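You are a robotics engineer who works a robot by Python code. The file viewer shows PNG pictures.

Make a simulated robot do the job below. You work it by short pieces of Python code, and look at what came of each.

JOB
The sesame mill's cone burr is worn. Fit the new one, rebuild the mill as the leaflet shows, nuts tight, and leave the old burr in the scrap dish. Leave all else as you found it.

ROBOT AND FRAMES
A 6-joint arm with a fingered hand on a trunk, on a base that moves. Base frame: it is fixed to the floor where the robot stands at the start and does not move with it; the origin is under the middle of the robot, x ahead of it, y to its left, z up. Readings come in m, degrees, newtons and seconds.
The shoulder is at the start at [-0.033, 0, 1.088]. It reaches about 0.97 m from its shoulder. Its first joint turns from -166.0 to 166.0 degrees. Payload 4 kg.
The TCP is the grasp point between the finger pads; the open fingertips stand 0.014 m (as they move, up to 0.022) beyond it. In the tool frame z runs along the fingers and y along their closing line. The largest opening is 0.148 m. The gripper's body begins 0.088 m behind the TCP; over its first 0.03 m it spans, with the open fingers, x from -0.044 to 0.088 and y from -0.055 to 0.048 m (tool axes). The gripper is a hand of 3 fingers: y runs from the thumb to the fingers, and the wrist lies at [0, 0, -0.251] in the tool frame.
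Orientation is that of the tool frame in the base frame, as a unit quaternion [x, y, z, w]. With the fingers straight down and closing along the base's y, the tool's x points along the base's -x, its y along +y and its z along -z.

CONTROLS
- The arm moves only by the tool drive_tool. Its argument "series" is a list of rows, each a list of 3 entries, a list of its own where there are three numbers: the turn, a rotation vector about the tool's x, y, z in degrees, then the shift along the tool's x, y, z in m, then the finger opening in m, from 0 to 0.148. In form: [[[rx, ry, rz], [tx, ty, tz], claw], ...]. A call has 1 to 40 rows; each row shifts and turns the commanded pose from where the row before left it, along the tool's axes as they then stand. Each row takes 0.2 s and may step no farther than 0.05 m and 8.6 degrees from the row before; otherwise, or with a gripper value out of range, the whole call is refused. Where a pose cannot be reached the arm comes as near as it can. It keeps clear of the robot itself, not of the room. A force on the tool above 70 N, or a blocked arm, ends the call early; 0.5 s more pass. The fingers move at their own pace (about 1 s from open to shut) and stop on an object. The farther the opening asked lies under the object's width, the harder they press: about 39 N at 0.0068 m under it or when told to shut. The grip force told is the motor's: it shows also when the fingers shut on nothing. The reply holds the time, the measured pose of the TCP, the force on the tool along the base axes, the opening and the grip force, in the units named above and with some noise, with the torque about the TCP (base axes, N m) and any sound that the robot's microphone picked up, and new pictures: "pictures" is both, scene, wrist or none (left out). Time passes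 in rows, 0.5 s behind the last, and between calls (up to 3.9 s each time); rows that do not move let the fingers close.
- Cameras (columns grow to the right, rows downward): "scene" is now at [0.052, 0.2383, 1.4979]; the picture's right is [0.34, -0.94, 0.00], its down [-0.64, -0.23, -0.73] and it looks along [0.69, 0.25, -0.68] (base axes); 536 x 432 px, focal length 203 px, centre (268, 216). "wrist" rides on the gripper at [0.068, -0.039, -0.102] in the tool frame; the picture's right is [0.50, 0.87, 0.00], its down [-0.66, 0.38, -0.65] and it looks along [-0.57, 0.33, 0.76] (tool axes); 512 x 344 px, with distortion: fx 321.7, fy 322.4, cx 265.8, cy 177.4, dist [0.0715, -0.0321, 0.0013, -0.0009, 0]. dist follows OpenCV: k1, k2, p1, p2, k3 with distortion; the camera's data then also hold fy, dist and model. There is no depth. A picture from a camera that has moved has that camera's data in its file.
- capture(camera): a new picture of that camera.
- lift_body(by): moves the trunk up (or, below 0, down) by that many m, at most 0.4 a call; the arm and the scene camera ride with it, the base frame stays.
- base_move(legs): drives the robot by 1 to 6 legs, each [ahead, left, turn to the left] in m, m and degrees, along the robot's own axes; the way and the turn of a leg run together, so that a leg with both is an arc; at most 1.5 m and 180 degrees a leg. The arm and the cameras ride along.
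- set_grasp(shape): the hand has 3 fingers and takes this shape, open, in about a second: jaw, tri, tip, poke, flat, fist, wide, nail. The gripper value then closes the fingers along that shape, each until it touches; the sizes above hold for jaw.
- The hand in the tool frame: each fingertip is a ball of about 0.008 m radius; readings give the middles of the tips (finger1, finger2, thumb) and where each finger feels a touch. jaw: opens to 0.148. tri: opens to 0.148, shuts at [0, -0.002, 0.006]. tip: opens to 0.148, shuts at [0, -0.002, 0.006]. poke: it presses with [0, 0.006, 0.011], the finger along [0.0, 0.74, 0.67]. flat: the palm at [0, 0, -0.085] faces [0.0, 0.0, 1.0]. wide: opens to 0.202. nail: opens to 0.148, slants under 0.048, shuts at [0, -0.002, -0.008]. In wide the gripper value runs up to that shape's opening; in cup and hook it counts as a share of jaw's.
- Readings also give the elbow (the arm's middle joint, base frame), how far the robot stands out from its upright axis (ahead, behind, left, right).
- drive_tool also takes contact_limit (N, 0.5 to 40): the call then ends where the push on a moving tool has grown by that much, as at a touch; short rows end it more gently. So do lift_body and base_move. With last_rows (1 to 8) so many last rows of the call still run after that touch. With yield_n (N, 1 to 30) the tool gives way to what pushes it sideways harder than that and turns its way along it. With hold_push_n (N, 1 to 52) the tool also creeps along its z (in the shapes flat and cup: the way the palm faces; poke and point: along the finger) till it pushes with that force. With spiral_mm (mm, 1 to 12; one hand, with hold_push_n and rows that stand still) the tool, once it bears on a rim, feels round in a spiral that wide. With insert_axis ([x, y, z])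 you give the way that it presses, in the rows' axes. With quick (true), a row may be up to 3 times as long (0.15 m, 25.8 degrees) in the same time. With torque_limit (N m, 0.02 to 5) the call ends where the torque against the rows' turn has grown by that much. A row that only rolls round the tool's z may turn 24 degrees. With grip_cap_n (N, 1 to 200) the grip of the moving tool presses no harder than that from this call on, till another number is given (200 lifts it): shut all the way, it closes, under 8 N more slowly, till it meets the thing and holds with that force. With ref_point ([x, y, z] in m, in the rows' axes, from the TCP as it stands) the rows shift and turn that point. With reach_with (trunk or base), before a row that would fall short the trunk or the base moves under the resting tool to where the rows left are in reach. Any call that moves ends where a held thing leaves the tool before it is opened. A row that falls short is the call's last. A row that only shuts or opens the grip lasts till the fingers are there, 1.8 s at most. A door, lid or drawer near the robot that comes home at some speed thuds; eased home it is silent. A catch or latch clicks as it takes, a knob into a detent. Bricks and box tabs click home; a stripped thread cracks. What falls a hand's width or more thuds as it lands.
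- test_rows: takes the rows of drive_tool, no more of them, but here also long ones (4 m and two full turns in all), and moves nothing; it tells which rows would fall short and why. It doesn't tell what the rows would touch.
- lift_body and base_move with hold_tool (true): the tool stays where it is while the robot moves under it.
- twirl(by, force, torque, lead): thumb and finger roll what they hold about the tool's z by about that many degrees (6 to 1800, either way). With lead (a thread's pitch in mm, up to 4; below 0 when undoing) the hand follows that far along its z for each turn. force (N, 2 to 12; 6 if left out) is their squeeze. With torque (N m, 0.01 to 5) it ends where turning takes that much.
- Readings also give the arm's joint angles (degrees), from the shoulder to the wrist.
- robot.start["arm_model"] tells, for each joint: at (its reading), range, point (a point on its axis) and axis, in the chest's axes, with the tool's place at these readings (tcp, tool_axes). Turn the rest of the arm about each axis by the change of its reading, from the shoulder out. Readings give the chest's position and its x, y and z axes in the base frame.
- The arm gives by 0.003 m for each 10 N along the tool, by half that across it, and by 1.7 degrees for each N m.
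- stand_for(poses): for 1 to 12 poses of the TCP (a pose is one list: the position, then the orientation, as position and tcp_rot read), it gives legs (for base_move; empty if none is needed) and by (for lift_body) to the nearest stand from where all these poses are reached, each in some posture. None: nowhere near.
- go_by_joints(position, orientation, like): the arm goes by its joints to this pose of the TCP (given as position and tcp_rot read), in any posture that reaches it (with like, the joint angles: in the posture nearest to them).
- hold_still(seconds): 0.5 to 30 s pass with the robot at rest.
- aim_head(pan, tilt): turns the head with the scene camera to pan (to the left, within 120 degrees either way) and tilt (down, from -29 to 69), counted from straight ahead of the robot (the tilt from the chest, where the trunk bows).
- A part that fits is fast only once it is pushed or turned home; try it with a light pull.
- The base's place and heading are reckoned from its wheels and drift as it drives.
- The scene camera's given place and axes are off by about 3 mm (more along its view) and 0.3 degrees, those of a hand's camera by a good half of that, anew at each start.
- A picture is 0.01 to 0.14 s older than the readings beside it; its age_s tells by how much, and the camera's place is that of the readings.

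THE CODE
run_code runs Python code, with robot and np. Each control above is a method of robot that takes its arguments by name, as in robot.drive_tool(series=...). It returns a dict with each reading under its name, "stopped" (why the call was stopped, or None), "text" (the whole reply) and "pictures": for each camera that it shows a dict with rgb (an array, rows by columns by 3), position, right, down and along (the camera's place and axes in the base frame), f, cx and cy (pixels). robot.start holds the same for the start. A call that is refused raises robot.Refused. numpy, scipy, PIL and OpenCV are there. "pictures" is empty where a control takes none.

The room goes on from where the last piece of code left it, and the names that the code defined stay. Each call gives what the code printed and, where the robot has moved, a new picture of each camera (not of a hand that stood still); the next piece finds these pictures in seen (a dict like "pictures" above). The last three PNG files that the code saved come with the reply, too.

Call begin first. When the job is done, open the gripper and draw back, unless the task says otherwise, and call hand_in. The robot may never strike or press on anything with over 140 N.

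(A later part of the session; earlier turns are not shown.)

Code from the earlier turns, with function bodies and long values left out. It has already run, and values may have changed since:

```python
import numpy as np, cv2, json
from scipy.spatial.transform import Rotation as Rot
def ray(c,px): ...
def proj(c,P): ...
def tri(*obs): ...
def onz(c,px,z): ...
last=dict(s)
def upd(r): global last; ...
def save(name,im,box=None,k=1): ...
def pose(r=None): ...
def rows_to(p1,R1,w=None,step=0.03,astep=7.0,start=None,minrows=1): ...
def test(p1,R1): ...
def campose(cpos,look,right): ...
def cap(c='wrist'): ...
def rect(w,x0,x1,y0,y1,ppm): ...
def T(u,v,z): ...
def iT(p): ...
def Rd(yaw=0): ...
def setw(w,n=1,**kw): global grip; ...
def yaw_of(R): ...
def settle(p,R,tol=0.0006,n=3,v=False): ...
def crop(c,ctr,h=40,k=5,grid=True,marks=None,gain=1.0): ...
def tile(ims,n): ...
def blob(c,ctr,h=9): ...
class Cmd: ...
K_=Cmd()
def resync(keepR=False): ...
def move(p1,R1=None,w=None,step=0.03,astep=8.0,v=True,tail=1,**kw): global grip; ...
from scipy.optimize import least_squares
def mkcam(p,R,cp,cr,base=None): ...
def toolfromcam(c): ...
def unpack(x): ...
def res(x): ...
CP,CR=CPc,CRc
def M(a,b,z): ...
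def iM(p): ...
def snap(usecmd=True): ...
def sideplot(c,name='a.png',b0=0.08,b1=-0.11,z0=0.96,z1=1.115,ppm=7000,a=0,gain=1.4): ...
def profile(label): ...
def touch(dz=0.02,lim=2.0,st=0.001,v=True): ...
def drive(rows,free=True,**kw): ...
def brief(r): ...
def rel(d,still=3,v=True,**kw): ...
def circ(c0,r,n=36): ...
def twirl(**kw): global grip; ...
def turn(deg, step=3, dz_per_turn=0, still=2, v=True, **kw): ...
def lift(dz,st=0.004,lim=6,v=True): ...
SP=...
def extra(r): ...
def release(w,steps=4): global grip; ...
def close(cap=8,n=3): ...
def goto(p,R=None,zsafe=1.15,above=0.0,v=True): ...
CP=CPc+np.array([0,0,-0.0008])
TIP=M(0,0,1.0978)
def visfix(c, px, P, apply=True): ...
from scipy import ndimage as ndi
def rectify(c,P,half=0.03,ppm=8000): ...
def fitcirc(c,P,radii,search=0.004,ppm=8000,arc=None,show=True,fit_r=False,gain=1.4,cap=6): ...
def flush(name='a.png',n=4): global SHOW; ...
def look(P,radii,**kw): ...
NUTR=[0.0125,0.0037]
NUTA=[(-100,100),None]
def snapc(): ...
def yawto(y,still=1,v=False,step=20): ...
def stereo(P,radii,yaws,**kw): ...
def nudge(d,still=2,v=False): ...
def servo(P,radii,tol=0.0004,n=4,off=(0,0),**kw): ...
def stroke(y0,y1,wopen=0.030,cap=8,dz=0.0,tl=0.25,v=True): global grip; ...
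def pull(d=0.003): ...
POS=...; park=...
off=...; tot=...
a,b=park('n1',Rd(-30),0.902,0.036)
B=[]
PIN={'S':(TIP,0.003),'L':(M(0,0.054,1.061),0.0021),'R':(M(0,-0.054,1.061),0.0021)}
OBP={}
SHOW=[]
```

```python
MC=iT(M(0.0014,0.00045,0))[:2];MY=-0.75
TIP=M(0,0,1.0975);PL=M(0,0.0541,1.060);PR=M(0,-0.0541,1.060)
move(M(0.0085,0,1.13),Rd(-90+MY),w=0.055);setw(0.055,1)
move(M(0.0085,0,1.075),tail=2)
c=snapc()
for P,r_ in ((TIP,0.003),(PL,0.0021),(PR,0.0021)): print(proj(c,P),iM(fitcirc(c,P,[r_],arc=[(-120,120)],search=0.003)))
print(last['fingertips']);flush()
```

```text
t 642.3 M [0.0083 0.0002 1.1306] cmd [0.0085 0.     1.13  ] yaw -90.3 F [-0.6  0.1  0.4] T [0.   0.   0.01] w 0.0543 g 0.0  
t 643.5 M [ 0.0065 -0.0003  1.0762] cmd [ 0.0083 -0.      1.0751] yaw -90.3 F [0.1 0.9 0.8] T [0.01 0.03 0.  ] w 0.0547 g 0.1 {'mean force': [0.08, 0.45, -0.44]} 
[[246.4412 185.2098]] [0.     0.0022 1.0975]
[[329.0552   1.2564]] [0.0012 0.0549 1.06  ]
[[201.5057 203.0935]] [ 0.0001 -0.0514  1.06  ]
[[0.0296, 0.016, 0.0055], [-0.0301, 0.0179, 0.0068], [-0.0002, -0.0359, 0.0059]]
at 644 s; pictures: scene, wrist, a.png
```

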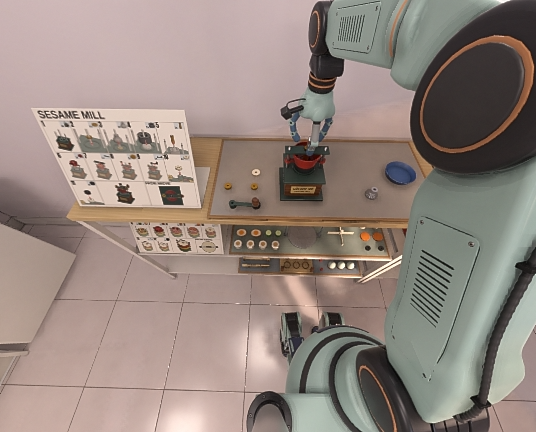

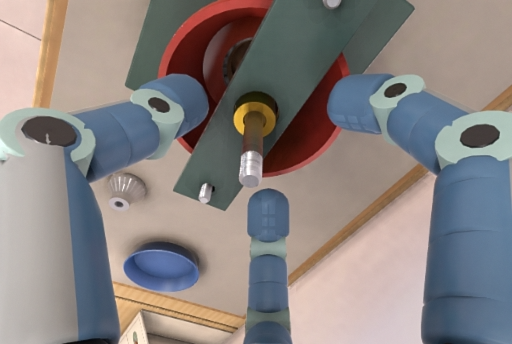

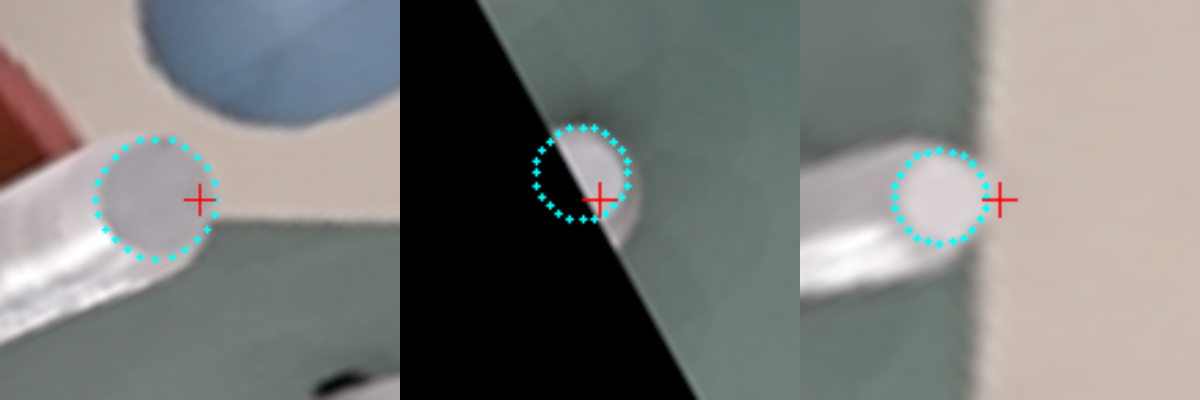

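```python
def locate(c=None,pins='SLR',pts=None,apply=True,zprior=0.002,search=0.0035):
    """true tool place minus tracked place, from the pin tips"""
    c=c or snapc();ob=list(pts or [])
    for n in pins:
        P,r_={'S':(TIP,0.003),'L':(PL,0.0021),'R':(PR,0.0021)}[n];px=proj(c,P)[0]
        if not(6<px[1]<335 and 20<px[0]<490): continue
        X=fitcirc(c,P,[r_],arc=[(-120,120)],search=search);ob.append((P,proj(c,X)[0]))
    def rs(x):
        cc=mkcam(c['p']+x[:3],Rot.from_rotvec([0,0,x[3]])*c['R'],CP,CR)
        return np.concatenate([(proj(cc,P)[0]-px)/0.4 for P,px in ob]+[[x[2]/zprior,x[3]/0.005]])
    so=least_squares(rs,np.zeros(4),x_scale=0.001,loss='soft_l1');x=so.x
    print(' hand really at',iM(c['p']+x[:3]),'off mm',(iT(x[:3])*1000).round(1),'yaw off %.2f'%np.degrees(x[3]),'res',(so.fun[:-2]*0.4).round(1))
    if apply: K_.p=K_.p+x[:3];K_.n=16
    return x
locate(c,pts=[(PL,np.array([332.5,1.5]))][:0])
move(M(0.0085,0,1.063),step=0.004,tail=2,v=False)
locate(pins='SR')
move(M(0.0085,0,1.0585),step=0.002,tail=2,contact_limit=3.5)
locate(pins='SR',apply=False);flush()
```

```text
hand really at [ 0.0078 -0.0012  1.0765] off mm [-0.5 -1.1  1.4] yaw off 0.04 res [ 0.  -0.1 -0.   0.2]
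 hand really at [ 0.0104 -0.004   1.0632] off mm [ 1.8 -4.2  0.2] yaw off -3.66 res [ 0.1  0.3 -0.2 -5.3]
t 646.3 M [0.0079 0.0033 1.0608] cmd [ 0.0085 -0.      1.0585] yaw -90.3 F [ 0.5 -1.2  1.2] T [ 0.04 -0.04 -0.05] w 0.0547 g 0.1 {'touch': [[0.0303, 0.0184, 0.015], None, None]} STOP: stopped in row 5: the force on the tool changed by as much as was asked; the commanded pose now lies on the ro
 hand really at [0.0083 0.0014 1.0612] off mm [-0.2  1.4  2.7] yaw off -3.75 res [ 0.2  0.2 -0.3 -0.3]
at 646 s; pictures: scene, wrist, a.png
```

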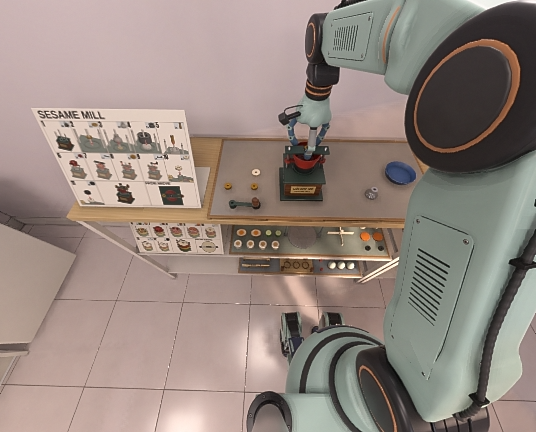

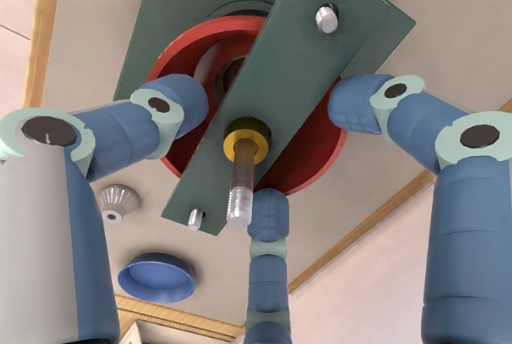

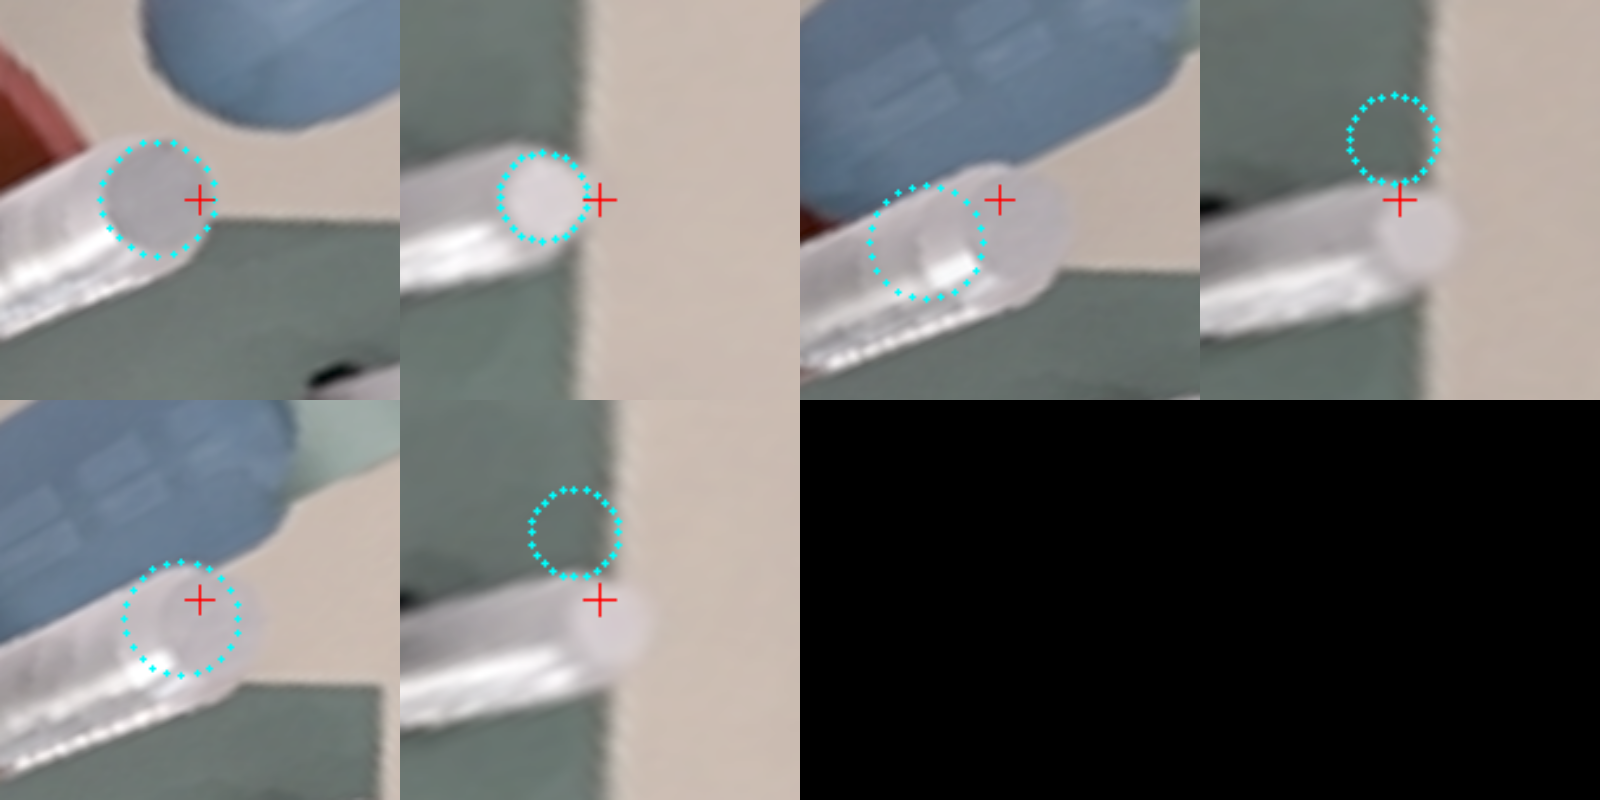

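```python
def grads(c,up=4):
    if 'g' not in c:
        im=cv2.resize(c['rgb'],None,fx=up,fy=up,interpolation=cv2.INTER_CUBIC)
        f=ndi.gaussian_filter(255*(im.astype(np.float32)/255.)**(1/1.5),(2,2,0));c['g']=np.gradient(f,axis=(0,1))
    return c['g']
def edgescore(c,pts,nrm,search=8,up=4,cap=2.0):
    gy,gx=grads(c);g=np.arange(-search,search+0.01,0.25);DX,DY=np.meshgrid(g,g);S=np.zeros_like(DX)
    for (x,y),n in zip(pts,nrm):
        X=np.clip(np.round((x+DX+0.5)*up-0.5).astype(int),0,gx.shape[1]-1);Y=np.clip(np.round((y+DY+0.5)*up-0.5).astype(int),0,gx.shape[0]-1)
        a=np.linalg.norm(gx[Y,X]*n[0]+gy[Y,X]*n[1],axis=-1);b=np.linalg.norm(-gx[Y,X]*n[1]+gy[Y,X]*n[0],axis=-1)
        S+=np.log1p(np.clip(a-b,0,None)/cap)
    S=ndi.gaussian_filter(S,0.7);i=np.argmax(S);return np.array([DX.flat[i],DY.flat[i]]),S.flat[i]/len(pts)
def findpin(c,P,rt,r,L=0.008,ch=0.0012,search=9):
    cs=[proj(c,circ(P,rt,48)),proj(c,circ(P-[0,0,ch],r,48)),proj(c,circ(P-[0,0,L],r,48))]
    h=cv2.convexHull(np.vstack(cs).astype(np.float32))[:,0].astype(float)
    top=proj(c,P)[0];bot=proj(c,P-[0,0,L])[0];ax=(top-bot)/np.linalg.norm(top-bot)
    pts=[];nr=[];acc=0
    for a,b in zip(h,np.roll(h,-1,0)):
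        l=np.linalg.norm(b-a)
        while acc<l:
            q=a+(b-a)*acc/l;acc+=0.6
            if (q-bot)@ax>0: pts.append(q);nr.append(np.array([b[1]-a[1],a[0]-b[0]])/l)
        acc-=l
    d,sc=edgescore(c,pts,nr,search)
    im=crop(c,top,20,10,grid=False,marks=np.array(pts)[::2]+d);cv2.putText(im,'%.2f'%sc,(5,20),0,0.6,(0,255,0),2);SHOW.append(im)
    return top+d,sc
PINS={'S':lambda:(TIP,0.003,0.0039,0.012),'L':lambda:(PL,0.0021,0.0029,0.008),'R':lambda:(PR,0.0021,0.0029,0.008)}
def locate(c=None,pins='SLR',pts=None,apply=True,zprior=0.002,search=9):
    c=c or snapc();ob=list(pts or [])
    for n in pins:
        P,rt,r_,L=PINS[n]();px=proj(c,P)[0]
        if not(6<px[1]<335 and 20<px[0]<490): continue
        q,sc=findpin(c,P,rt,r_,L,search=search);ob.append((P,q))
    def rs(x):
        cc=mkcam(c['p']+x[:3],Rot.from_rotvec([0,0,x[3]])*c['R'],CP,CR)
        return np.concatenate([(proj(cc,P)[0]-px)/0.4 for P,px in ob]+[[x[2]/zprior,x[3]/0.005]])
    so=least_squares(rs,np.zeros(4),x_scale=0.001);x=so.x;ok=np.abs(so.fun[:-2]*0.4).max()<1.0 and abs(x[3])<0.02 and np.linalg.norm(x[:3])<0.006
    print(' hand really at',iM(c['p']+x[:3]),'off mm',(iT(x[:3])*1000).round(1),'yaw off %.2f'%np.degrees(x[3]),'res',(so.fun[:-2]*0.4).round(1),'' if ok else 'DOUBTFUL, not applied')
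    if apply and ok: K_.p=K_.p+x[:3];K_.n=16
    return x
rel([0,0,0.004])
locate();flush()
```

```text
t 647.1 M [0.0096 0.0033 1.0634] cmd [ 0.0085 -0.      1.0625] yaw -90.3 F [-0.1  0.4  0.7] T [0.   0.01 0.05] w 0.0546 g 0.0 {'mean force': [0.22, -0.37, 0.25]} 
 hand really at [0.0096 0.0029 1.0643] off mm [1.1 2.9 1.8] yaw off 0.27 res [ 0.  -0.  -0.1 -0.1  0.1  0.2]
at 647 s; pictures: scene, wrist, a.png
```

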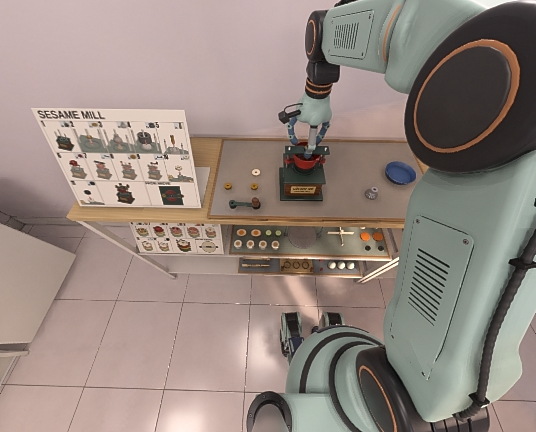

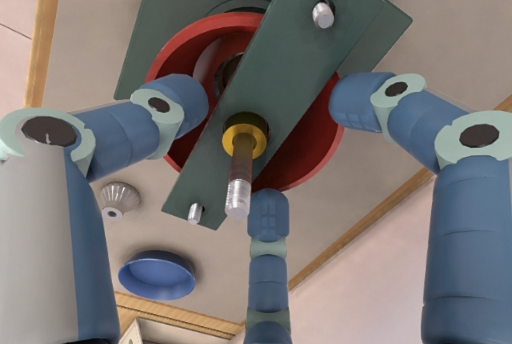

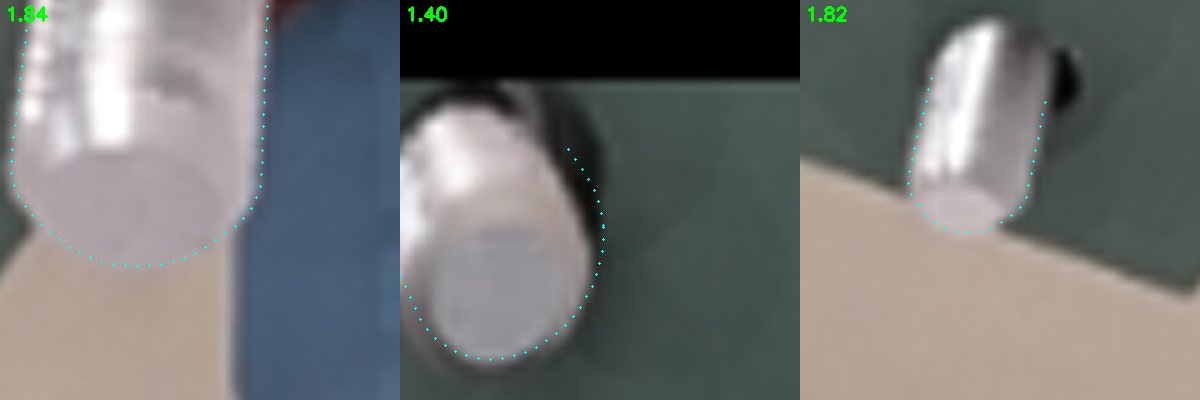

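```python
move(M(0.0082,0,1.064),tail=2,v=False);setw(0.049,2)
locate(search=12);move(M(0.0082,0,1.063),tail=2,v=False);locate(search=12)
r=touch(0.009,lim=3.5);print(r['fingertips'])
locate(search=12,apply=False);SHOW=SHOW[-3:];flush()
```

```text
hand really at [0.0075 0.0005 1.0648] off mm [-0.7  0.5  0.7] yaw off 0.17 res [-0.  -0.2 -0.  -0.   0.   0.3] 
 hand really at [ 0.0085 -0.0003  1.0628] off mm [ 0.3 -0.4 -0.1] yaw off 0.23 res [-0.  -0.2 -0.  -0.   0.1  0.4] 
t 651.0 M [0.0091 0.0015 1.0577] cmd [ 0.0085 -0.0003  1.0577] yaw -90.3 F [-0.4 -0.9  1.1] T [-0.02 -0.05  0.  ] w 0.0489 g 0.0 {'touch': [[0.027, 0.0196, 0.013], None, None]} STOP: stopped in row 6: the force on the tool changed by as much as was asked; the commanded pose now lies on the ro
[[0.0284, 0.0168, 0.0055], [-0.028, 0.0158, 0.0062], [-0.0007, -0.0332, 0.005]]
 hand really at [0.0084 0.0003 1.0594] off mm [-0.   0.7  1.7] yaw off 0.08 res [-0.3 -0.2  0.2  0.   0.3  0.3]
at 651 s; pictures: scene, wrist, a.png
```

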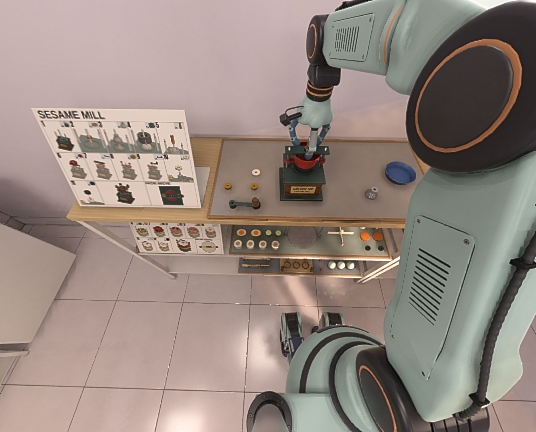

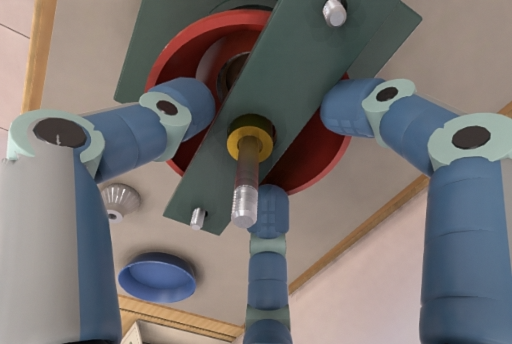

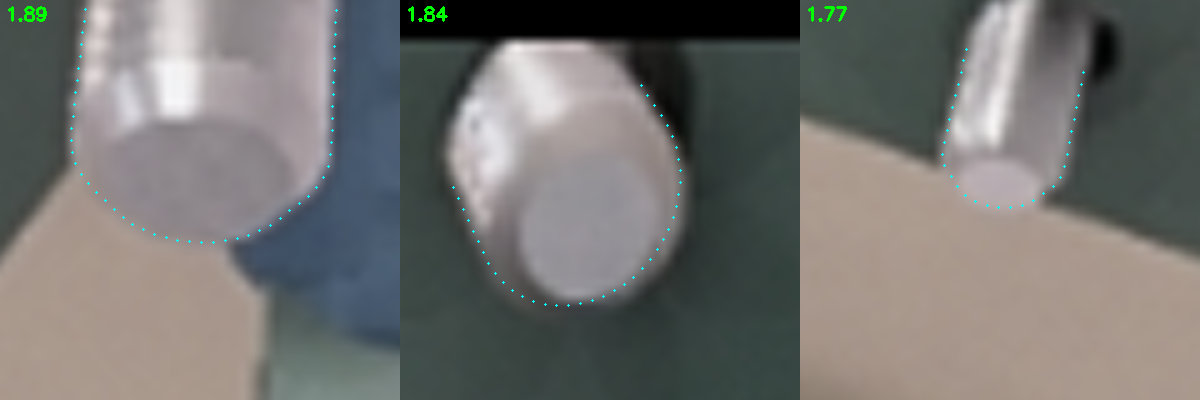

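```python
locate(search=12);rel([-0.0012,-0.0005,0.0005],v=False)
r=setw(0.044,2,grip_cap_n=4);brief(r);print(r['fingertips'])
r=touch(0.005,lim=3.5,st=0.0007);print(r['fingertips'])
locate(search=12,apply=False);SHOW=[]
```

```text
hand really at [0.0084 0.0003 1.0594] off mm [-0.   0.7  1.7] yaw off 0.08 res [-0.3 -0.2  0.2  0.   0.3  0.3] 
t 652.8 M [0.0093 0.0008 1.0591] cmd [ 0.0072 -0.0002  1.0599] yaw -90.3 F [-0.1  0.3  0.9] T [-0.04 -0.02 -0.03] w 0.0452 g 4.1 {'mean force': [0.52, 0.13, 0.06], 'touch': [[0.0228, 0.0092, 0.0074], [-0.023, 0.0084, 0.0072], [0.0002, -0.0231, 0.0066]]} 
[[0.0229, 0.015, 0.0052], [-0.0232, 0.0151, 0.0052], [0.0, -0.0298, 0.0052]]
t 654.6 M [ 0.0075 -0.0008  1.0589] cmd [ 0.0072 -0.0002  1.0589] yaw -90.3 F [0.7 0.2 1.7] T [ 0.02  0.02 -0.02] w 0.0449 g 4.4 {'touch': [[0.0223, 0.0089, 0.006], [-0.0217, 0.0092, 0.0067], [-0.0006, -0.0233, 0.0061]]} STOP: stopped in row 7: the force on the tool changed by as much as was asked; the commanded pose now lies on the ro
[[0.022, 0.015, 0.0043], [-0.0224, 0.0149, 0.0053], [0.0004, -0.0295, 0.0048]]
 hand really at [ 0.0068 -0.0001  1.0594] off mm [-0.4  0.1  0.5] yaw off 0.26 res [ 0.  -0.2 -0.1 -0.   0.   0.4]
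at 655 s; pictures: scene, wrist
```

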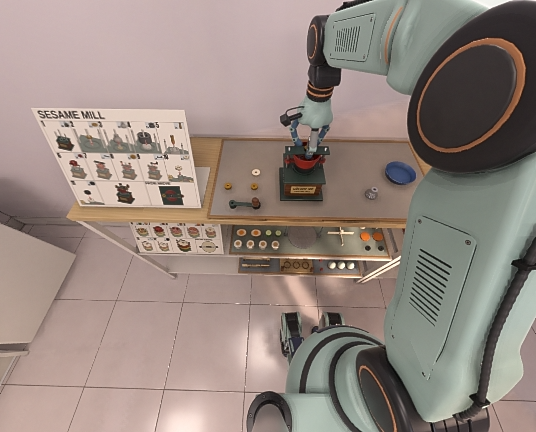

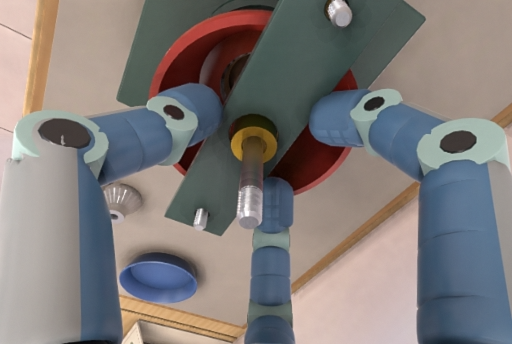

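```python
rel([0,0,-0.0007],v=False,still=1)
close(12,4);print(last['fingertips'])
a=snap()
r=lift(0.005,st=0.001,lim=5);print(r['fingertips'])
b=snap();save('a.png',np.hstack([a['rgb'],b['rgb']]),k=1.5)
```

```text
t 656.4 M [0.007  0.0005 1.0607] cmd [ 0.0072 -0.0002  1.0582] yaw -90.3 F [ 0.8 -0.1  4.9] T [-0.02 -0.03 -0.03] w 0.0391 g 11.8 {'mean force': [0.27, 0.13, 3.83], 'touch': [[0.0136, 0.0095, 0.0111], [-0.014, 0.0091, 0.01], [0.0002, -0.0228, 0.0077]]} 
[[0.0141, 0.013, 0.0024], [-0.0143, 0.0136, 0.0029], [0.0004, -0.0285, 0.0048]]
t 657.6 M [ 0.0071 -0.0001  1.0623] cmd [ 0.0072 -0.0002  1.0623] yaw -90.3 F [2.5 1.1 0.9] T [0.02 0.02 0.  ] w 0.0366 g 12.5 {'touch': [[0.0135, 0.0068, 0.0108], [-0.0141, 0.0079, 0.011], [-0.0003, -0.0243, 0.0121]]} STOP: stopped in row 3: the force on the tool changed by as much as was asked; the commanded pose now lies on the ro
[[0.0133, 0.0116, 0.002], [-0.0128, 0.0119, 0.0017], [0.0003, -0.0235, 0.0035]]
at 658 s; pictures: scene, wrist, a.png
```

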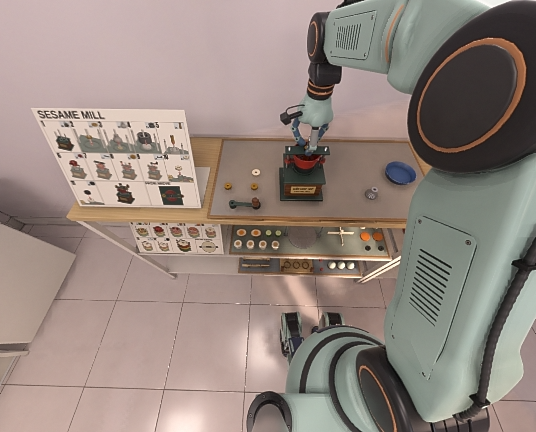

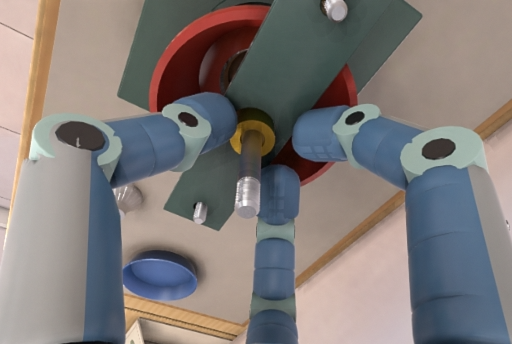

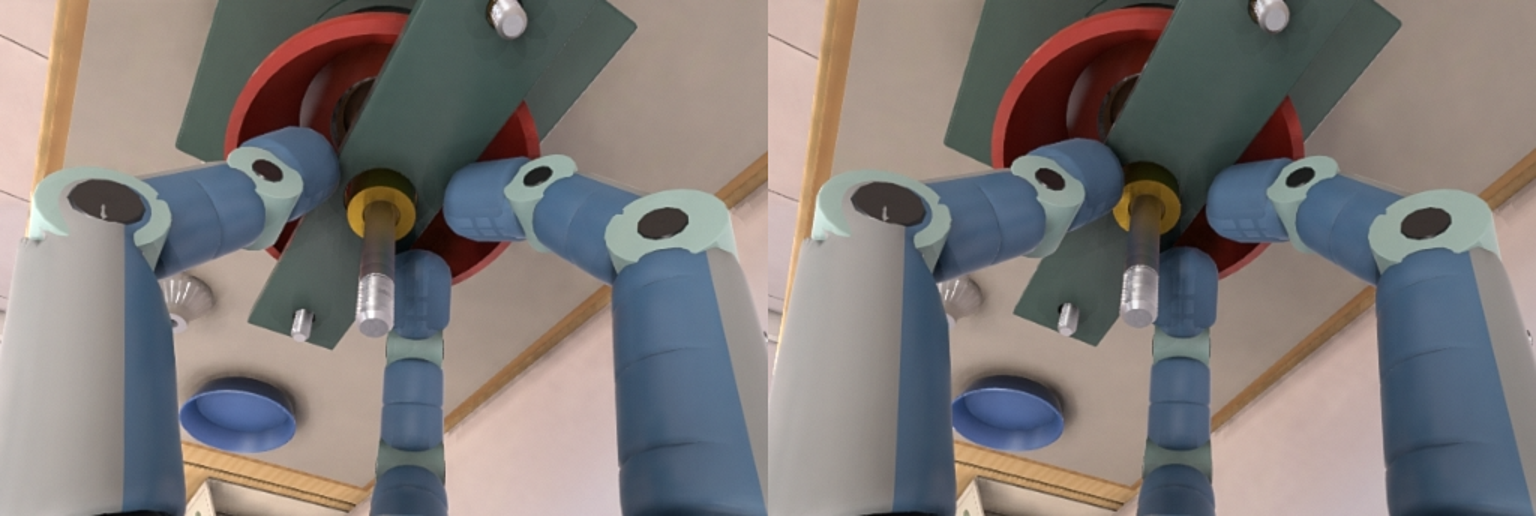

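```python
rel([0,0,0.003],v=False,still=1);setw(0.049,2);locate(search=12)
move(M(0.0072,0,1.0598),tail=2,v=False);locate(search=12);SHOW=[]
r=setw(0.0,2,grip_cap_n=2.5,free=False);brief(r);print(r['fingertips'])
for i in range(6):
    r=rel([0,0,-0.001],still=2);print('   ',r['fingertips'])
    if r['mean force'][2]>9: break
locate(search=12,apply=False);SHOW=[]
```

```text
hand really at [ 0.0068 -0.0004  1.0636] off mm [-0.4 -0.3 -1.7] yaw off 0.23 res [-0.1 -0.2 -0.   0.   0.1  0.3] 
 hand really at [0.0083 0.0006 1.0611] off mm [1.1 0.6 1.2] yaw off 0.20 res [-0.  -0.2 -0.  -0.   0.   0.3] 
t 661.5 M [0.0098 0.0014 1.0607] cmd [0.0083 0.0006 1.0611] yaw -90.3 F [2.5 0.3 2.1] T [-0.02 -0.06 -0.01] w 0.0347 g 0.1 {'mean force': [0.5, 0.0, 0.65], 'touch': [[0.0187, 0.0062, 0.0085], [-0.0183, 0.0055, 0.0089], [-0.0002, -0.0262, 0.0087]]} 
[[0.0192, 0.0123, 0.0068], [-0.0178, 0.0122, 0.006], [0.0, -0.0325, 0.006]]
t 662.6 M [0.0108 0.0002 1.0606] cmd [0.0083 0.0006 1.0601] yaw -90.3 F [5.6 0.5 2.3] T [ 0.02 -0.02 -0.04] w 0.0271 g 2.4 {'mean force': [5.17, 1.89, 2.32], 'touch': [[0.0111, 0.0039, 0.0094], [-0.0132, 0.0045, 0.008], [-0.0004, -0.0281, 0.0076]]} 
    [[0.01, 0.0097, 0.0095], [-0.0137, 0.0111, 0.007], [0.0008, -0.0342, 0.0057]]
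t 663.4 M [0.0095 0.0006 1.0589] cmd [0.0083 0.0006 1.0591] yaw -90.3 F [ 5.4 -0.2  2.6] T [ 0.03 -0.01  0.03] w 0.0277 g 2.2 {'mean force': [5.71, 2.03, 2.97], 'touch': [[0.0092, 0.0038, 0.0068], [-0.0124, 0.0045, 0.0072], [0.0002, -0.0277, 0.0068]]} 
    [[0.0086, 0.0097, 0.008], [-0.0118, 0.0096, 0.0069], [0.0008, -0.0342, 0.0057]]
t 664.1 M [0.0095 0.0006 1.0588] cmd [0.0083 0.0006 1.0581] yaw -90.3 F [5.9 1.2 3.2] T [-0.04  0.02  0.01] w 0.0288 g 2.4 {'mean force': [5.53, 2.13, 2.74], 'touch': [[0.0098, 0.0038, 0.0074], [-0.0117, 0.004, 0.007], [0.0001, -0.0283, 0.0071]]} 
    [[0.0097, 0.0101, 0.0081], [-0.0118, 0.0096, 0.0069], [0.0008, -0.0342, 0.0057]]
t 665.0 M [0.0101 0.0015 1.0571] cmd [0.0083 0.0006 1.0571] yaw -90.3 F [8.  0.3 2.8] T [ 0.02 -0.04  0.  ] w 0.0284 g 2.8 {'mean force': [6.82, 2.6, 3.71], 'touch': [[0.0101, 0.0046, 0.0068], [-0.012, 0.0034, 0.0083], [-0.0003, -0.0276, 0.0063]]} 
    [[0.0106, 0.0102, 0.0066], [-0.0118, 0.0096, 0.0069], [0.0008, -0.0342, 0.0057]]
t 665.7 M [0.0096 0.0005 1.0567] cmd [0.0083 0.0006 1.0561] yaw -90.3 F [8.1 0.9 5.4] T [ 0.02 -0.03 -0.03] w 0.0287 g 2.2 {'mean force': [7.36, 2.67, 5.32], 'touch': [[0.01, 0.0054, 0.0074], [-0.0123, 0.0034, 0.0061], [-0.0006, -0.0281, 0.0064]]} 
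    [[0.0106, 0.0102, 0.0066], [-0.0118, 0.0096, 0.0069], [0.0008, -0.0342, 0.0057]]
t 666.4 M [0.0097 0.0006 1.0564] cmd [0.0083 0.0006 1.0551] yaw -90.3 F [7.8 0.  6.1] T [0.03 0.01 0.01] w 0.0287 g 2.6 {'mean force': [7.65, 2.92, 5.97], 'touch': [[0.0082, 0.0046, 0.0072], [-0.0121, 0.0038, 0.0066], [-0.0008, -0.0288, 0.0064]]} 
    [[0.0094, 0.0098, 0.0068], [-0.0118, 0.0101, 0.0054], [0.0008, -0.0342, 0.0057]]
 hand really at [0.0104 0.001  1.0582] off mm [2.  0.4 3.1] yaw off 0.22 res [-0.5 -0.2  0.2  0.   0.4  0.3]
at 666 s; pictures: scene, wrist
```

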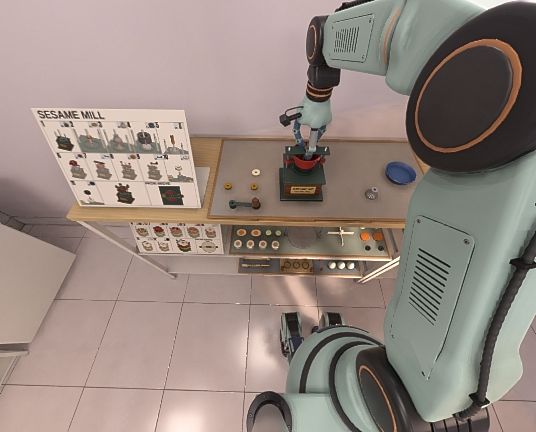

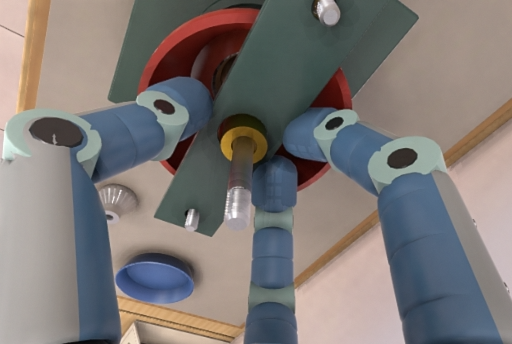

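```python
for i in range(8):
    F=iT(last['mean force'])
    if abs(F[0])<1.5: break
    r=rel([0.0001*np.clip(F[0],-8,8)*1.3,0,0],still=2);print('   ',r['fingertips'])
locate(search=14,apply=False);SHOW=[]
```

```text
t 667.1 M [0.0108 0.0015 1.0568] cmd [0.0094 0.0006 1.0551] yaw -90.3 F [ 6.9 -0.3  6.5] T [0.01 0.02 0.03] w 0.0298 g 2.0 {'mean force': [5.68, 1.8, 6.24], 'touch': [[0.0087, 0.004, 0.0062], [-0.0119, 0.0046, 0.0063], [-0.0006, -0.0281, 0.0056]]} 
    [[0.0094, 0.0098, 0.0068], [-0.0118, 0.0101, 0.0054], [0.0008, -0.0342, 0.0057]]
t 667.8 M [0.0109 0.0011 1.057 ] cmd [0.0102 0.0007 1.0551] yaw -90.3 F [6.1 1.2 4.7] T [ 0.04  0.02 -0.01] w 0.0298 g 2.5 {'mean force': [4.84, 2.82, 5.26], 'touch': [[0.008, 0.0036, 0.0064], [-0.0106, 0.0041, 0.0058], [0.0007, -0.0282, 0.0067]]} 
    [[0.0094, 0.0098, 0.0068], [-0.0118, 0.0105, 0.0061], [0.0008, -0.0342, 0.0057]]
t 668.5 M [0.0105 0.0012 1.0559] cmd [0.0109 0.0007 1.0551] yaw -90.3 F [3.7 0.4 6.6] T [ 0.02  0.05 -0.01] w 0.0296 g 1.8 {'mean force': [3.78, 1.89, 5.72], 'touch': [[0.0089, 0.0032, 0.0066], [-0.0119, 0.0033, 0.0065], [0.0003, -0.0301, 0.0062]]} 
    [[0.0085, 0.0089, 0.0073], [-0.0118, 0.009, 0.0057], [0.0008, -0.0342, 0.0057]]
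t 669.2 M [0.0105 0.0012 1.0559] cmd [0.0114 0.0007 1.0551] yaw -90.3 F [3.8 0.4 6.2] T [-0.02  0.01 -0.02] w 0.0296 g 2.8 {'mean force': [4.0, 2.13, 5.99], 'touch': [[0.009, 0.0027, 0.0072], [-0.0112, 0.0023, 0.0061], [0.0001, -0.0294, 0.0062]]} 
    [[0.0085, 0.0089, 0.0073], [-0.0118, 0.009, 0.0057], [0.0008, -0.0342, 0.0057]]
t 669.9 M [0.0109 0.0009 1.0555] cmd [0.012  0.0007 1.0551] yaw -90.3 F [3.4 0.4 5.3] T [ 0.04  0.05 -0.02] w 0.0299 g 3.2 {'mean force': [3.14, 1.97, 6.27], 'touch': [[0.0092, 0.0025, 0.0071], [-0.0116, 0.0024, 0.0059], [0.0006, -0.0288, 0.0063]]} 
    [[0.0085, 0.0089, 0.0073], [-0.0118, 0.009, 0.0057], [0.0, -0.0353, 0.0058]]
t 670.6 M [0.0125 0.0007 1.0567] cmd [0.0125 0.0007 1.0551] yaw -90.3 F [1.8 0.9 4.9] T [0.01 0.02 0.02] w 0.03 g 2.9 {'mean force': [1.82, 1.39, 4.02], 'touch': [[0.0088, 0.0019, 0.0071], [-0.0112, 0.0016, 0.0064], [-0.0003, -0.0294, 0.0058]]} 
    [[0.0085, 0.008, 0.0069], [-0.0109, 0.0082, 0.0059], [0.0, -0.0353, 0.0058]]
t 671.3 M [0.0125 0.0007 1.0567] cmd [0.0127 0.0007 1.0551] yaw -90.3 F [1.7 0.8 4. ] T [-0.02  0.04  0.  ] w 0.03 g 2.7 {'mean force': [1.51, 0.44, 4.51], 'touch': [[0.0091, 0.0019, 0.0073], [-0.0112, 0.0023, 0.0062], [0.0002, -0.0301, 0.0059]]} 
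    [[0.0085, 0.008, 0.0069], [-0.0109, 0.0082, 0.0059], [0.0, -0.0353, 0.0058]]
t 672.0 M [0.0128 0.0008 1.0567] cmd [0.0129 0.0007 1.0551] yaw -90.3 F [ 0.5 -0.5  4.2] T [ 0.02  0.08 -0.02] w 0.0302 g 2.6 {'mean force': [0.63, 0.87, 3.98], 'touch': [[0.0091, 0.0023, 0.0075], [-0.0117, 0.0017, 0.0051], [-0.0002, -0.0301, 0.006]]} 
    [[0.0085, 0.008, 0.0069], [-0.0109, 0.0082, 0.0059], [-0.0002, -0.036, 0.0055]]
 hand really at [0.0129 0.0011 1.0569] off mm [-0.1  0.4  1.9] yaw off 0.30 res [ 0.   0.  -0.1 -0.1  0.1  0.1]
at 672 s; pictures: scene, wrist
```

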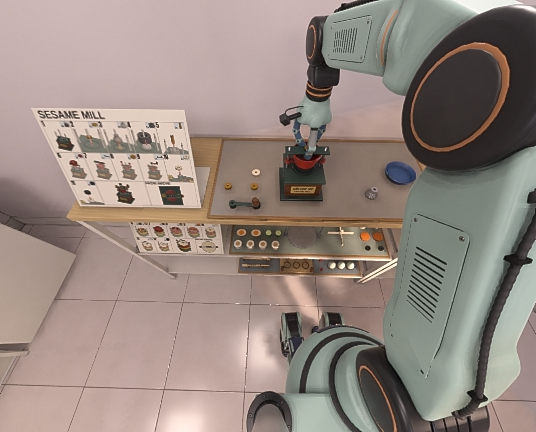

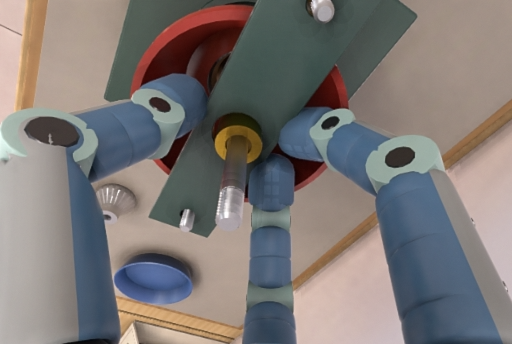

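```python
for i in range(5):
    r=rel([0,0,-0.001],still=2);print('   ',r['fingertips'])
    if r['mean force'][2]>10: break
x=locate(search=14,apply=False);SHOW=[]
```

```text
t 672.7 M [0.0129 0.0009 1.0563] cmd [0.0129 0.0007 1.0541] yaw -90.3 F [ 1.2 -0.1  4.9] T [-0.03  0.06 -0.02] w 0.0305 g 2.1 {'mean force': [0.5, 0.13, 4.78], 'touch': [[0.008, 0.0019, 0.0072], [-0.0109, 0.0017, 0.0055], [-0.0005, -0.0298, 0.0062]]} 
    [[0.0085, 0.008, 0.0069], [-0.0109, 0.0082, 0.0059], [-0.0002, -0.036, 0.0055]]
t 673.4 M [0.013  0.0015 1.0539] cmd [0.0129 0.0007 1.0531] yaw -90.3 F [2.3 0.9 5.3] T [0.05 0.08 0.  ] w 0.0303 g 2.9 {'mean force': [1.48, 1.62, 5.93], 'touch': [[0.0089, 0.0012, 0.0063], [-0.0112, 0.0022, 0.0063], [0.0005, -0.0298, 0.0055]]} 
    [[0.009, 0.0079, 0.0056], [-0.0109, 0.0082, 0.0059], [-0.0002, -0.036, 0.0055]]
t 674.1 M [0.0132 0.0013 1.0536] cmd [0.0129 0.0007 1.0521] yaw -90.3 F [1.6 1.3 5. ] T [-0.01  0.06 -0.02] w 0.0303 g 2.5 {'mean force': [0.66, 1.9, 5.48], 'touch': [[0.009, 0.0025, 0.0059], [-0.011, 0.0022, 0.0062], [-0.0004, -0.0296, 0.0056]]} 
    [[0.009, 0.0079, 0.0056], [-0.0109, 0.0082, 0.0059], [-0.0002, -0.036, 0.0055]]
t 674.8 M [ 0.0134 -0.0001  1.0539] cmd [0.0129 0.0007 1.0511] yaw -90.4 F [1.6 2.5 6.1] T [ 0.    0.04 -0.01] w 0.0303 g 2.4 {'mean force': [2.08, 2.35, 5.62], 'touch': [[0.0093, 0.0024, 0.0054], [-0.0103, 0.0027, 0.006], [0.0005, -0.0303, 0.0055]]} 
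    [[0.009, 0.0079, 0.0056], [-0.0109, 0.0082, 0.0059], [-0.0002, -0.036, 0.0055]]
t 675.7 M [0.0126 0.0004 1.0523] cmd [0.0129 0.0007 1.0501] yaw -90.4 F [1.9 0.4 6. ] T [ 0.03  0.06 -0.01] w 0.0303 g 2.7 {'mean force': [1.99, 2.47, 5.67], 'touch': [[0.0078, 0.0023, 0.0058], [-0.0095, 0.0017, 0.0063], [-0.0001, -0.0304, 0.0058]]} 
    [[0.0081, 0.0077, 0.0062], [-0.0109, 0.0082, 0.0059], [-0.0002, -0.036, 0.0055]]
 hand really at [ 0.013  -0.0004  1.0528] off mm [ 0.  -1.1  2.7] yaw off 0.09 res [-0.3 -0.1  0.1  0.   0.3  0.1]
at 676 s; pictures: scene, wrist
```

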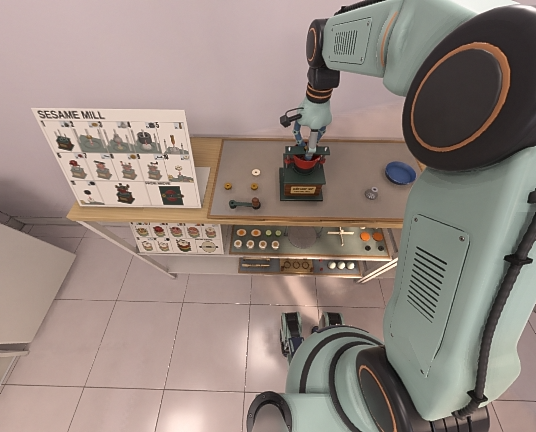

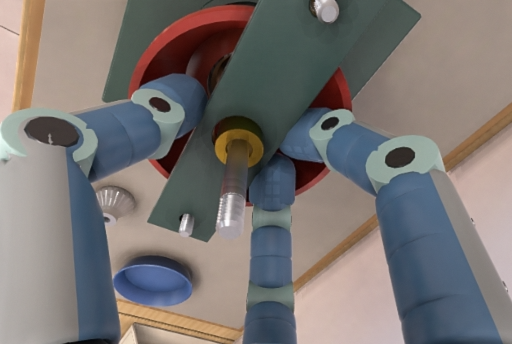

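```python
rel([0,0,0.0022],still=2)
r=setw(0.0,4,grip_cap_n=10,free=False);brief(r);print(r['fingertips'])
for i in range(5):
    r=rel([0,0,0.0015],still=2);print('   ',r['fingertips'])
    if np.linalg.norm(r['mean force'])>8: break
```

```text
t 676.4 M [0.013  0.0005 1.0522] cmd [0.0129 0.0007 1.0523] yaw -90.2 F [1.8 0.2 2.9] T [ 0.    0.04 -0.01] w 0.0305 g 1.8 {'mean force': [1.41, -0.38, 2.08], 'touch': [[0.0081, 0.0019, 0.006], [-0.0102, 0.0016, 0.0055], [-0.0001, -0.0302, 0.0063]]} 
t 677.4 M [0.0138 0.0007 1.0515] cmd [0.0129 0.0007 1.0523] yaw -90.2 F [ 3.  -0.1  1.5] T [ 0.04 -0.    0.03] w 0.0303 g 10.2 {'mean force': [1.53, 0.59, 1.59], 'touch': [[0.0055, 0.0022, 0.0051], [-0.0088, 0.0023, 0.0044], [-0.0001, -0.0299, 0.0046]]} 
[[0.0065, 0.0067, 0.0061], [-0.0097, 0.0068, 0.0046], [0.0005, -0.0348, 0.0062]]
t 678.2 M [ 0.0128 -0.0007  1.052 ] cmd [0.0129 0.0007 1.0538] yaw -90.2 F [3.2 0.  0.4] T [ 0.02 -0.05 -0.01] w 0.0299 g 10.0 {'mean force': [2.8, 1.26, 0.03], 'touch': [[0.0071, 0.002, 0.0057], [-0.0088, 0.0024, 0.0046], [0.0, -0.0309, 0.0057]]} 
    [[0.0063, 0.008, 0.006], [-0.0097, 0.0068, 0.0046], [0.0005, -0.0348, 0.0062]]
t 678.9 M [ 0.0139 -0.0007  1.0524] cmd [0.0129 0.0007 1.0553] yaw -90.2 F [3.2 0.4 0.3] T [ 0.02 -0.05 -0.01] w 0.0299 g 10.3 {'mean force': [3.03, 1.14, -0.02], 'touch': [[0.0065, 0.0018, 0.0061], [-0.0086, 0.0026, 0.0057], [0.0, -0.0295, 0.0061]]} 
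    [[0.0063, 0.008, 0.006], [-0.0097, 0.0068, 0.0046], [0.0005, -0.0348, 0.0062]]
t 679.6 M [ 0.0123 -0.0003  1.0547] cmd [0.0129 0.0007 1.0568] yaw -90.2 F [ 3.5 -0.6 -0.2] T [ 0.02 -0.04  0.01] w 0.0299 g 9.7 {'mean force': [3.03, 1.08, 0.32], 'touch': [[0.0068, 0.0016, 0.0055], [-0.0089, 0.0022, 0.0046], [-0.0001, -0.0296, 0.0062]]} 
    [[0.0063, 0.008, 0.006], [-0.0097, 0.0068, 0.0046], [0.0005, -0.0348, 0.0062]]
t 680.3 M [ 0.0129 -0.      1.0556] cmd [0.0129 0.0007 1.0583] yaw -90.2 F [ 3.2 -0.9  0.6] T [ 0.02 -0.04 -0.02] w 0.0298 g 10.0 {'mean force': [3.17, 0.85, -0.13], 'touch': [[0.007, 0.0023, 0.0056], [-0.0093, 0.0026, 0.0045], [0.0011, -0.0296, 0.0054]]} 
    [[0.0063, 0.008, 0.006], [-0.0097, 0.0068, 0.0046], [0.0005, -0.0348, 0.0062]]
t 681.0 M [ 0.0132 -0.0005  1.0574] cmd [0.0129 0.0007 1.0598] yaw -90.2 F [3.9 0.7 0. ] T [ 0.04 -0.02  0.01] w 0.0298 g 10.2 {'mean force': [2.73, 0.68, -0.24], 'touch': [[0.007, 0.0027, 0.0057], [-0.0088, 0.0018, 0.0051], [0.0001, -0.0302, 0.0054]]} 
    [[0.0063, 0.008, 0.006], [-0.0097, 0.0068, 0.0046], [0.0005, -0.0348, 0.0062]]
at 681 s; pictures: scene, wrist
```

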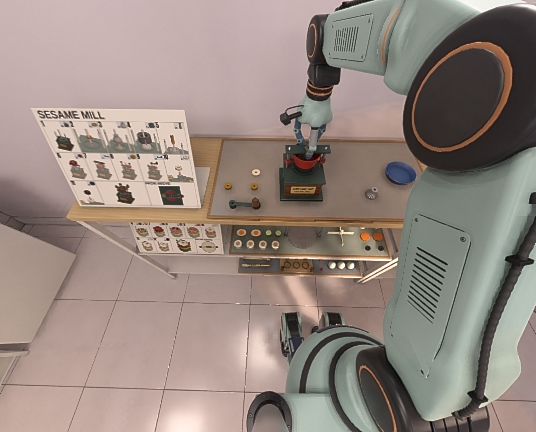

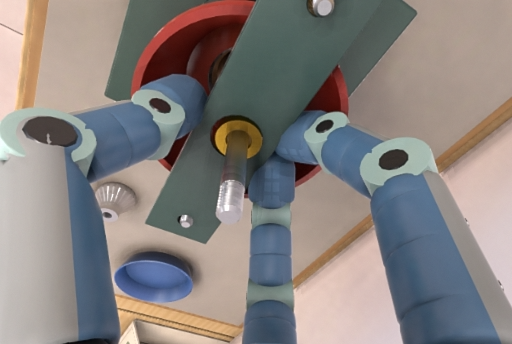

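```python
rel([0.0009,0,0.001],still=2)
r=lift(0.012,st=0.002,lim=5);print(r['fingertips'])
HB0=snap();locate(search=12,apply=False);SHOW=[]
if not r['stopped']:
    r=lift(0.05,st=0.004,lim=5);print(r['fingertips'])
HB1=snap();save('a.png',np.hstack([HB0['rgb'],HB1['rgb']]),k=1.5)
```

```text
t 682.3 M [ 0.0136 -0.0004  1.0602] cmd [0.0138 0.0007 1.0608] yaw -90.2 F [ 1.7 -0.1  0.4] T [ 0.03 -0.05  0.01] w 0.0298 g 10.2 {'mean force': [1.7, 0.56, 0.01], 'touch': [[0.0061, 0.0004, 0.0064], [-0.0091, 0.001, 0.0053], [-0.0003, -0.0303, 0.0065]]} 
t 684.1 M [ 0.0123 -0.0006  1.0733] cmd [0.0137 0.0006 1.0728] yaw -90.2 F [ 0.   0.  -1.8] T [ 0.   -0.02  0.01] w 0.0302 g 9.7 {'mean force': [0.06, 0.26, -1.58], 'touch': [[0.007, 0.0004, 0.0065], [-0.0092, 0.0012, 0.0053], [-0.0005, -0.0316, 0.0058]]} 
[[0.0062, 0.0057, 0.0063], [-0.0089, 0.0054, 0.0054], [0.001, -0.0355, 0.0061]]
 hand really at [ 0.0221 -0.0252  1.0439] off mm [  8.  -25.9 -28.9] yaw off -1.45 res [-0.1  2.   0.1 -4. ] DOUBTFUL, not applied
t 687.3 M [ 0.0133 -0.0008  1.1227] cmd [0.0137 0.0005 1.1228] yaw -90.2 F [-0.6  0.5 -0.6] T [-0.01 -0.02  0.04] w 0.0302 g 10.0 {'mean force': [-0.17, -0.14, -1.25], 'touch': [[0.0059, 0.0018, 0.0065], [-0.0091, 0.0009, 0.0049], [-0.0001, -0.0315, 0.0062]]} 
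[[0.0062, 0.0057, 0.0063], [-0.0089, 0.0054, 0.0054], [0.001, -0.0355, 0.0061]]
at 687 s; pictures: scene, wrist, a.png
```

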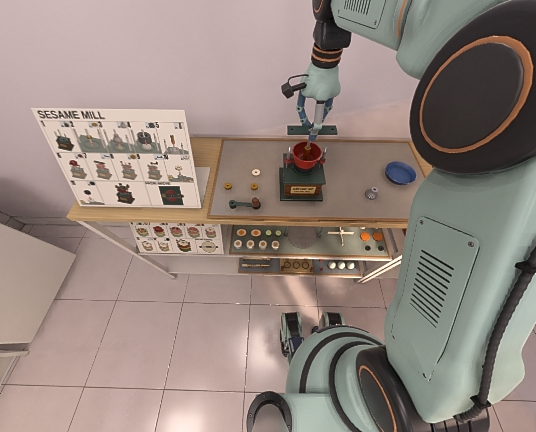

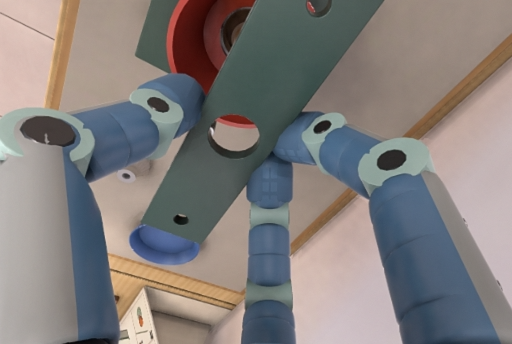

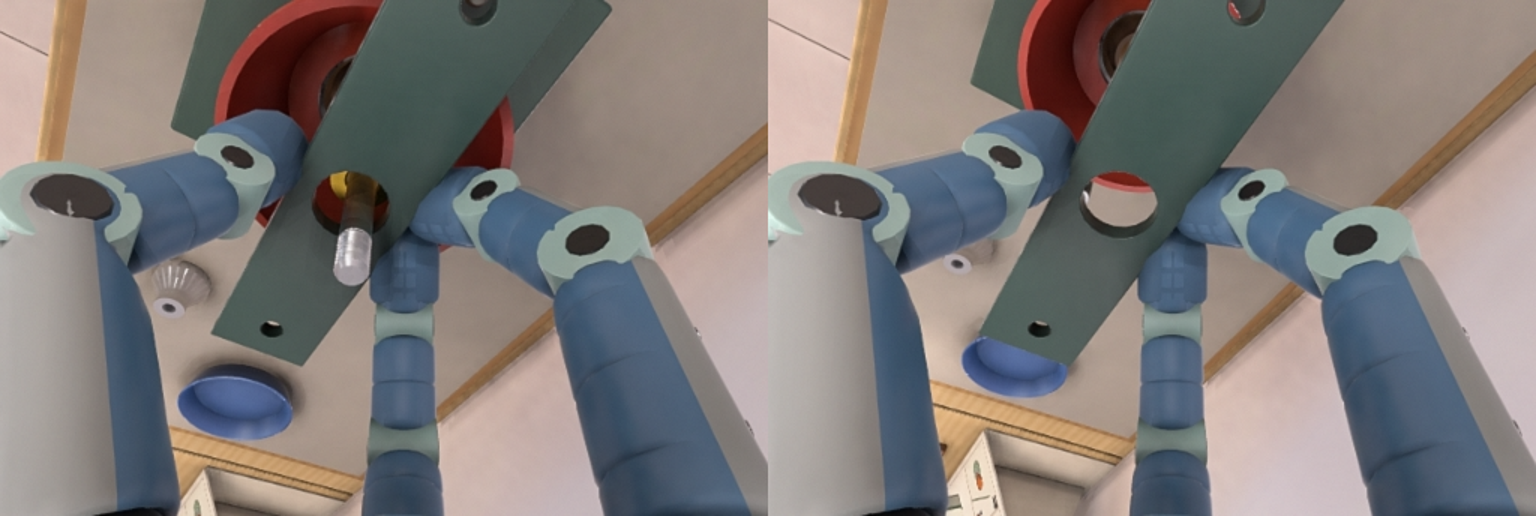

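```python
hc=onz(HB1,(233.5,135.5),HB1['p'][2]-0.001);print(iT(hc-HB1['p']))
h1=onz(HB1,(181,219),HB1['p'][2]-0.001);h2=onz(HB1,(318,6),HB1['p'][2]-0.001);print(iT(h1-HB1['p']),iT(h2-HB1['p']))
mid=np.array([0.6353,0.4512]);SP['bridge']=tuple(mid-iT(hc-HB1['p'])[:2])
move([*K_.p[:2],1.15],v=False)
goto(T(*SP['bridge'],0.925),Rd(-90.3))
a=snap();print(iT(onz(a,(233.5,135.5),a['p'][2]-0.001)))
```

```text
[-0.0157  0.001  -0.001 ]
[-0.0167 -0.0543 -0.001 ] [-0.0136  0.0532 -0.001 ]
t 692.9 M [-0.0053  0.2109  0.9245] cmd [-0.003  0.213  0.925] yaw -90.2 F [ 0.5 -0.1 -0.8] T [-0.01 -0.04  0.02] w 0.0302 g 10.3 {'mean force': [0.33, 0.5, -1.89], 'touch': [[0.0057, 0.0006, 0.0056], [-0.0077, 0.0012, 0.0053], [0.0004, -0.0307, 0.006]]} 
[0.6344 0.4499 0.9237]
at 693 s; pictures: scene, wrist
```

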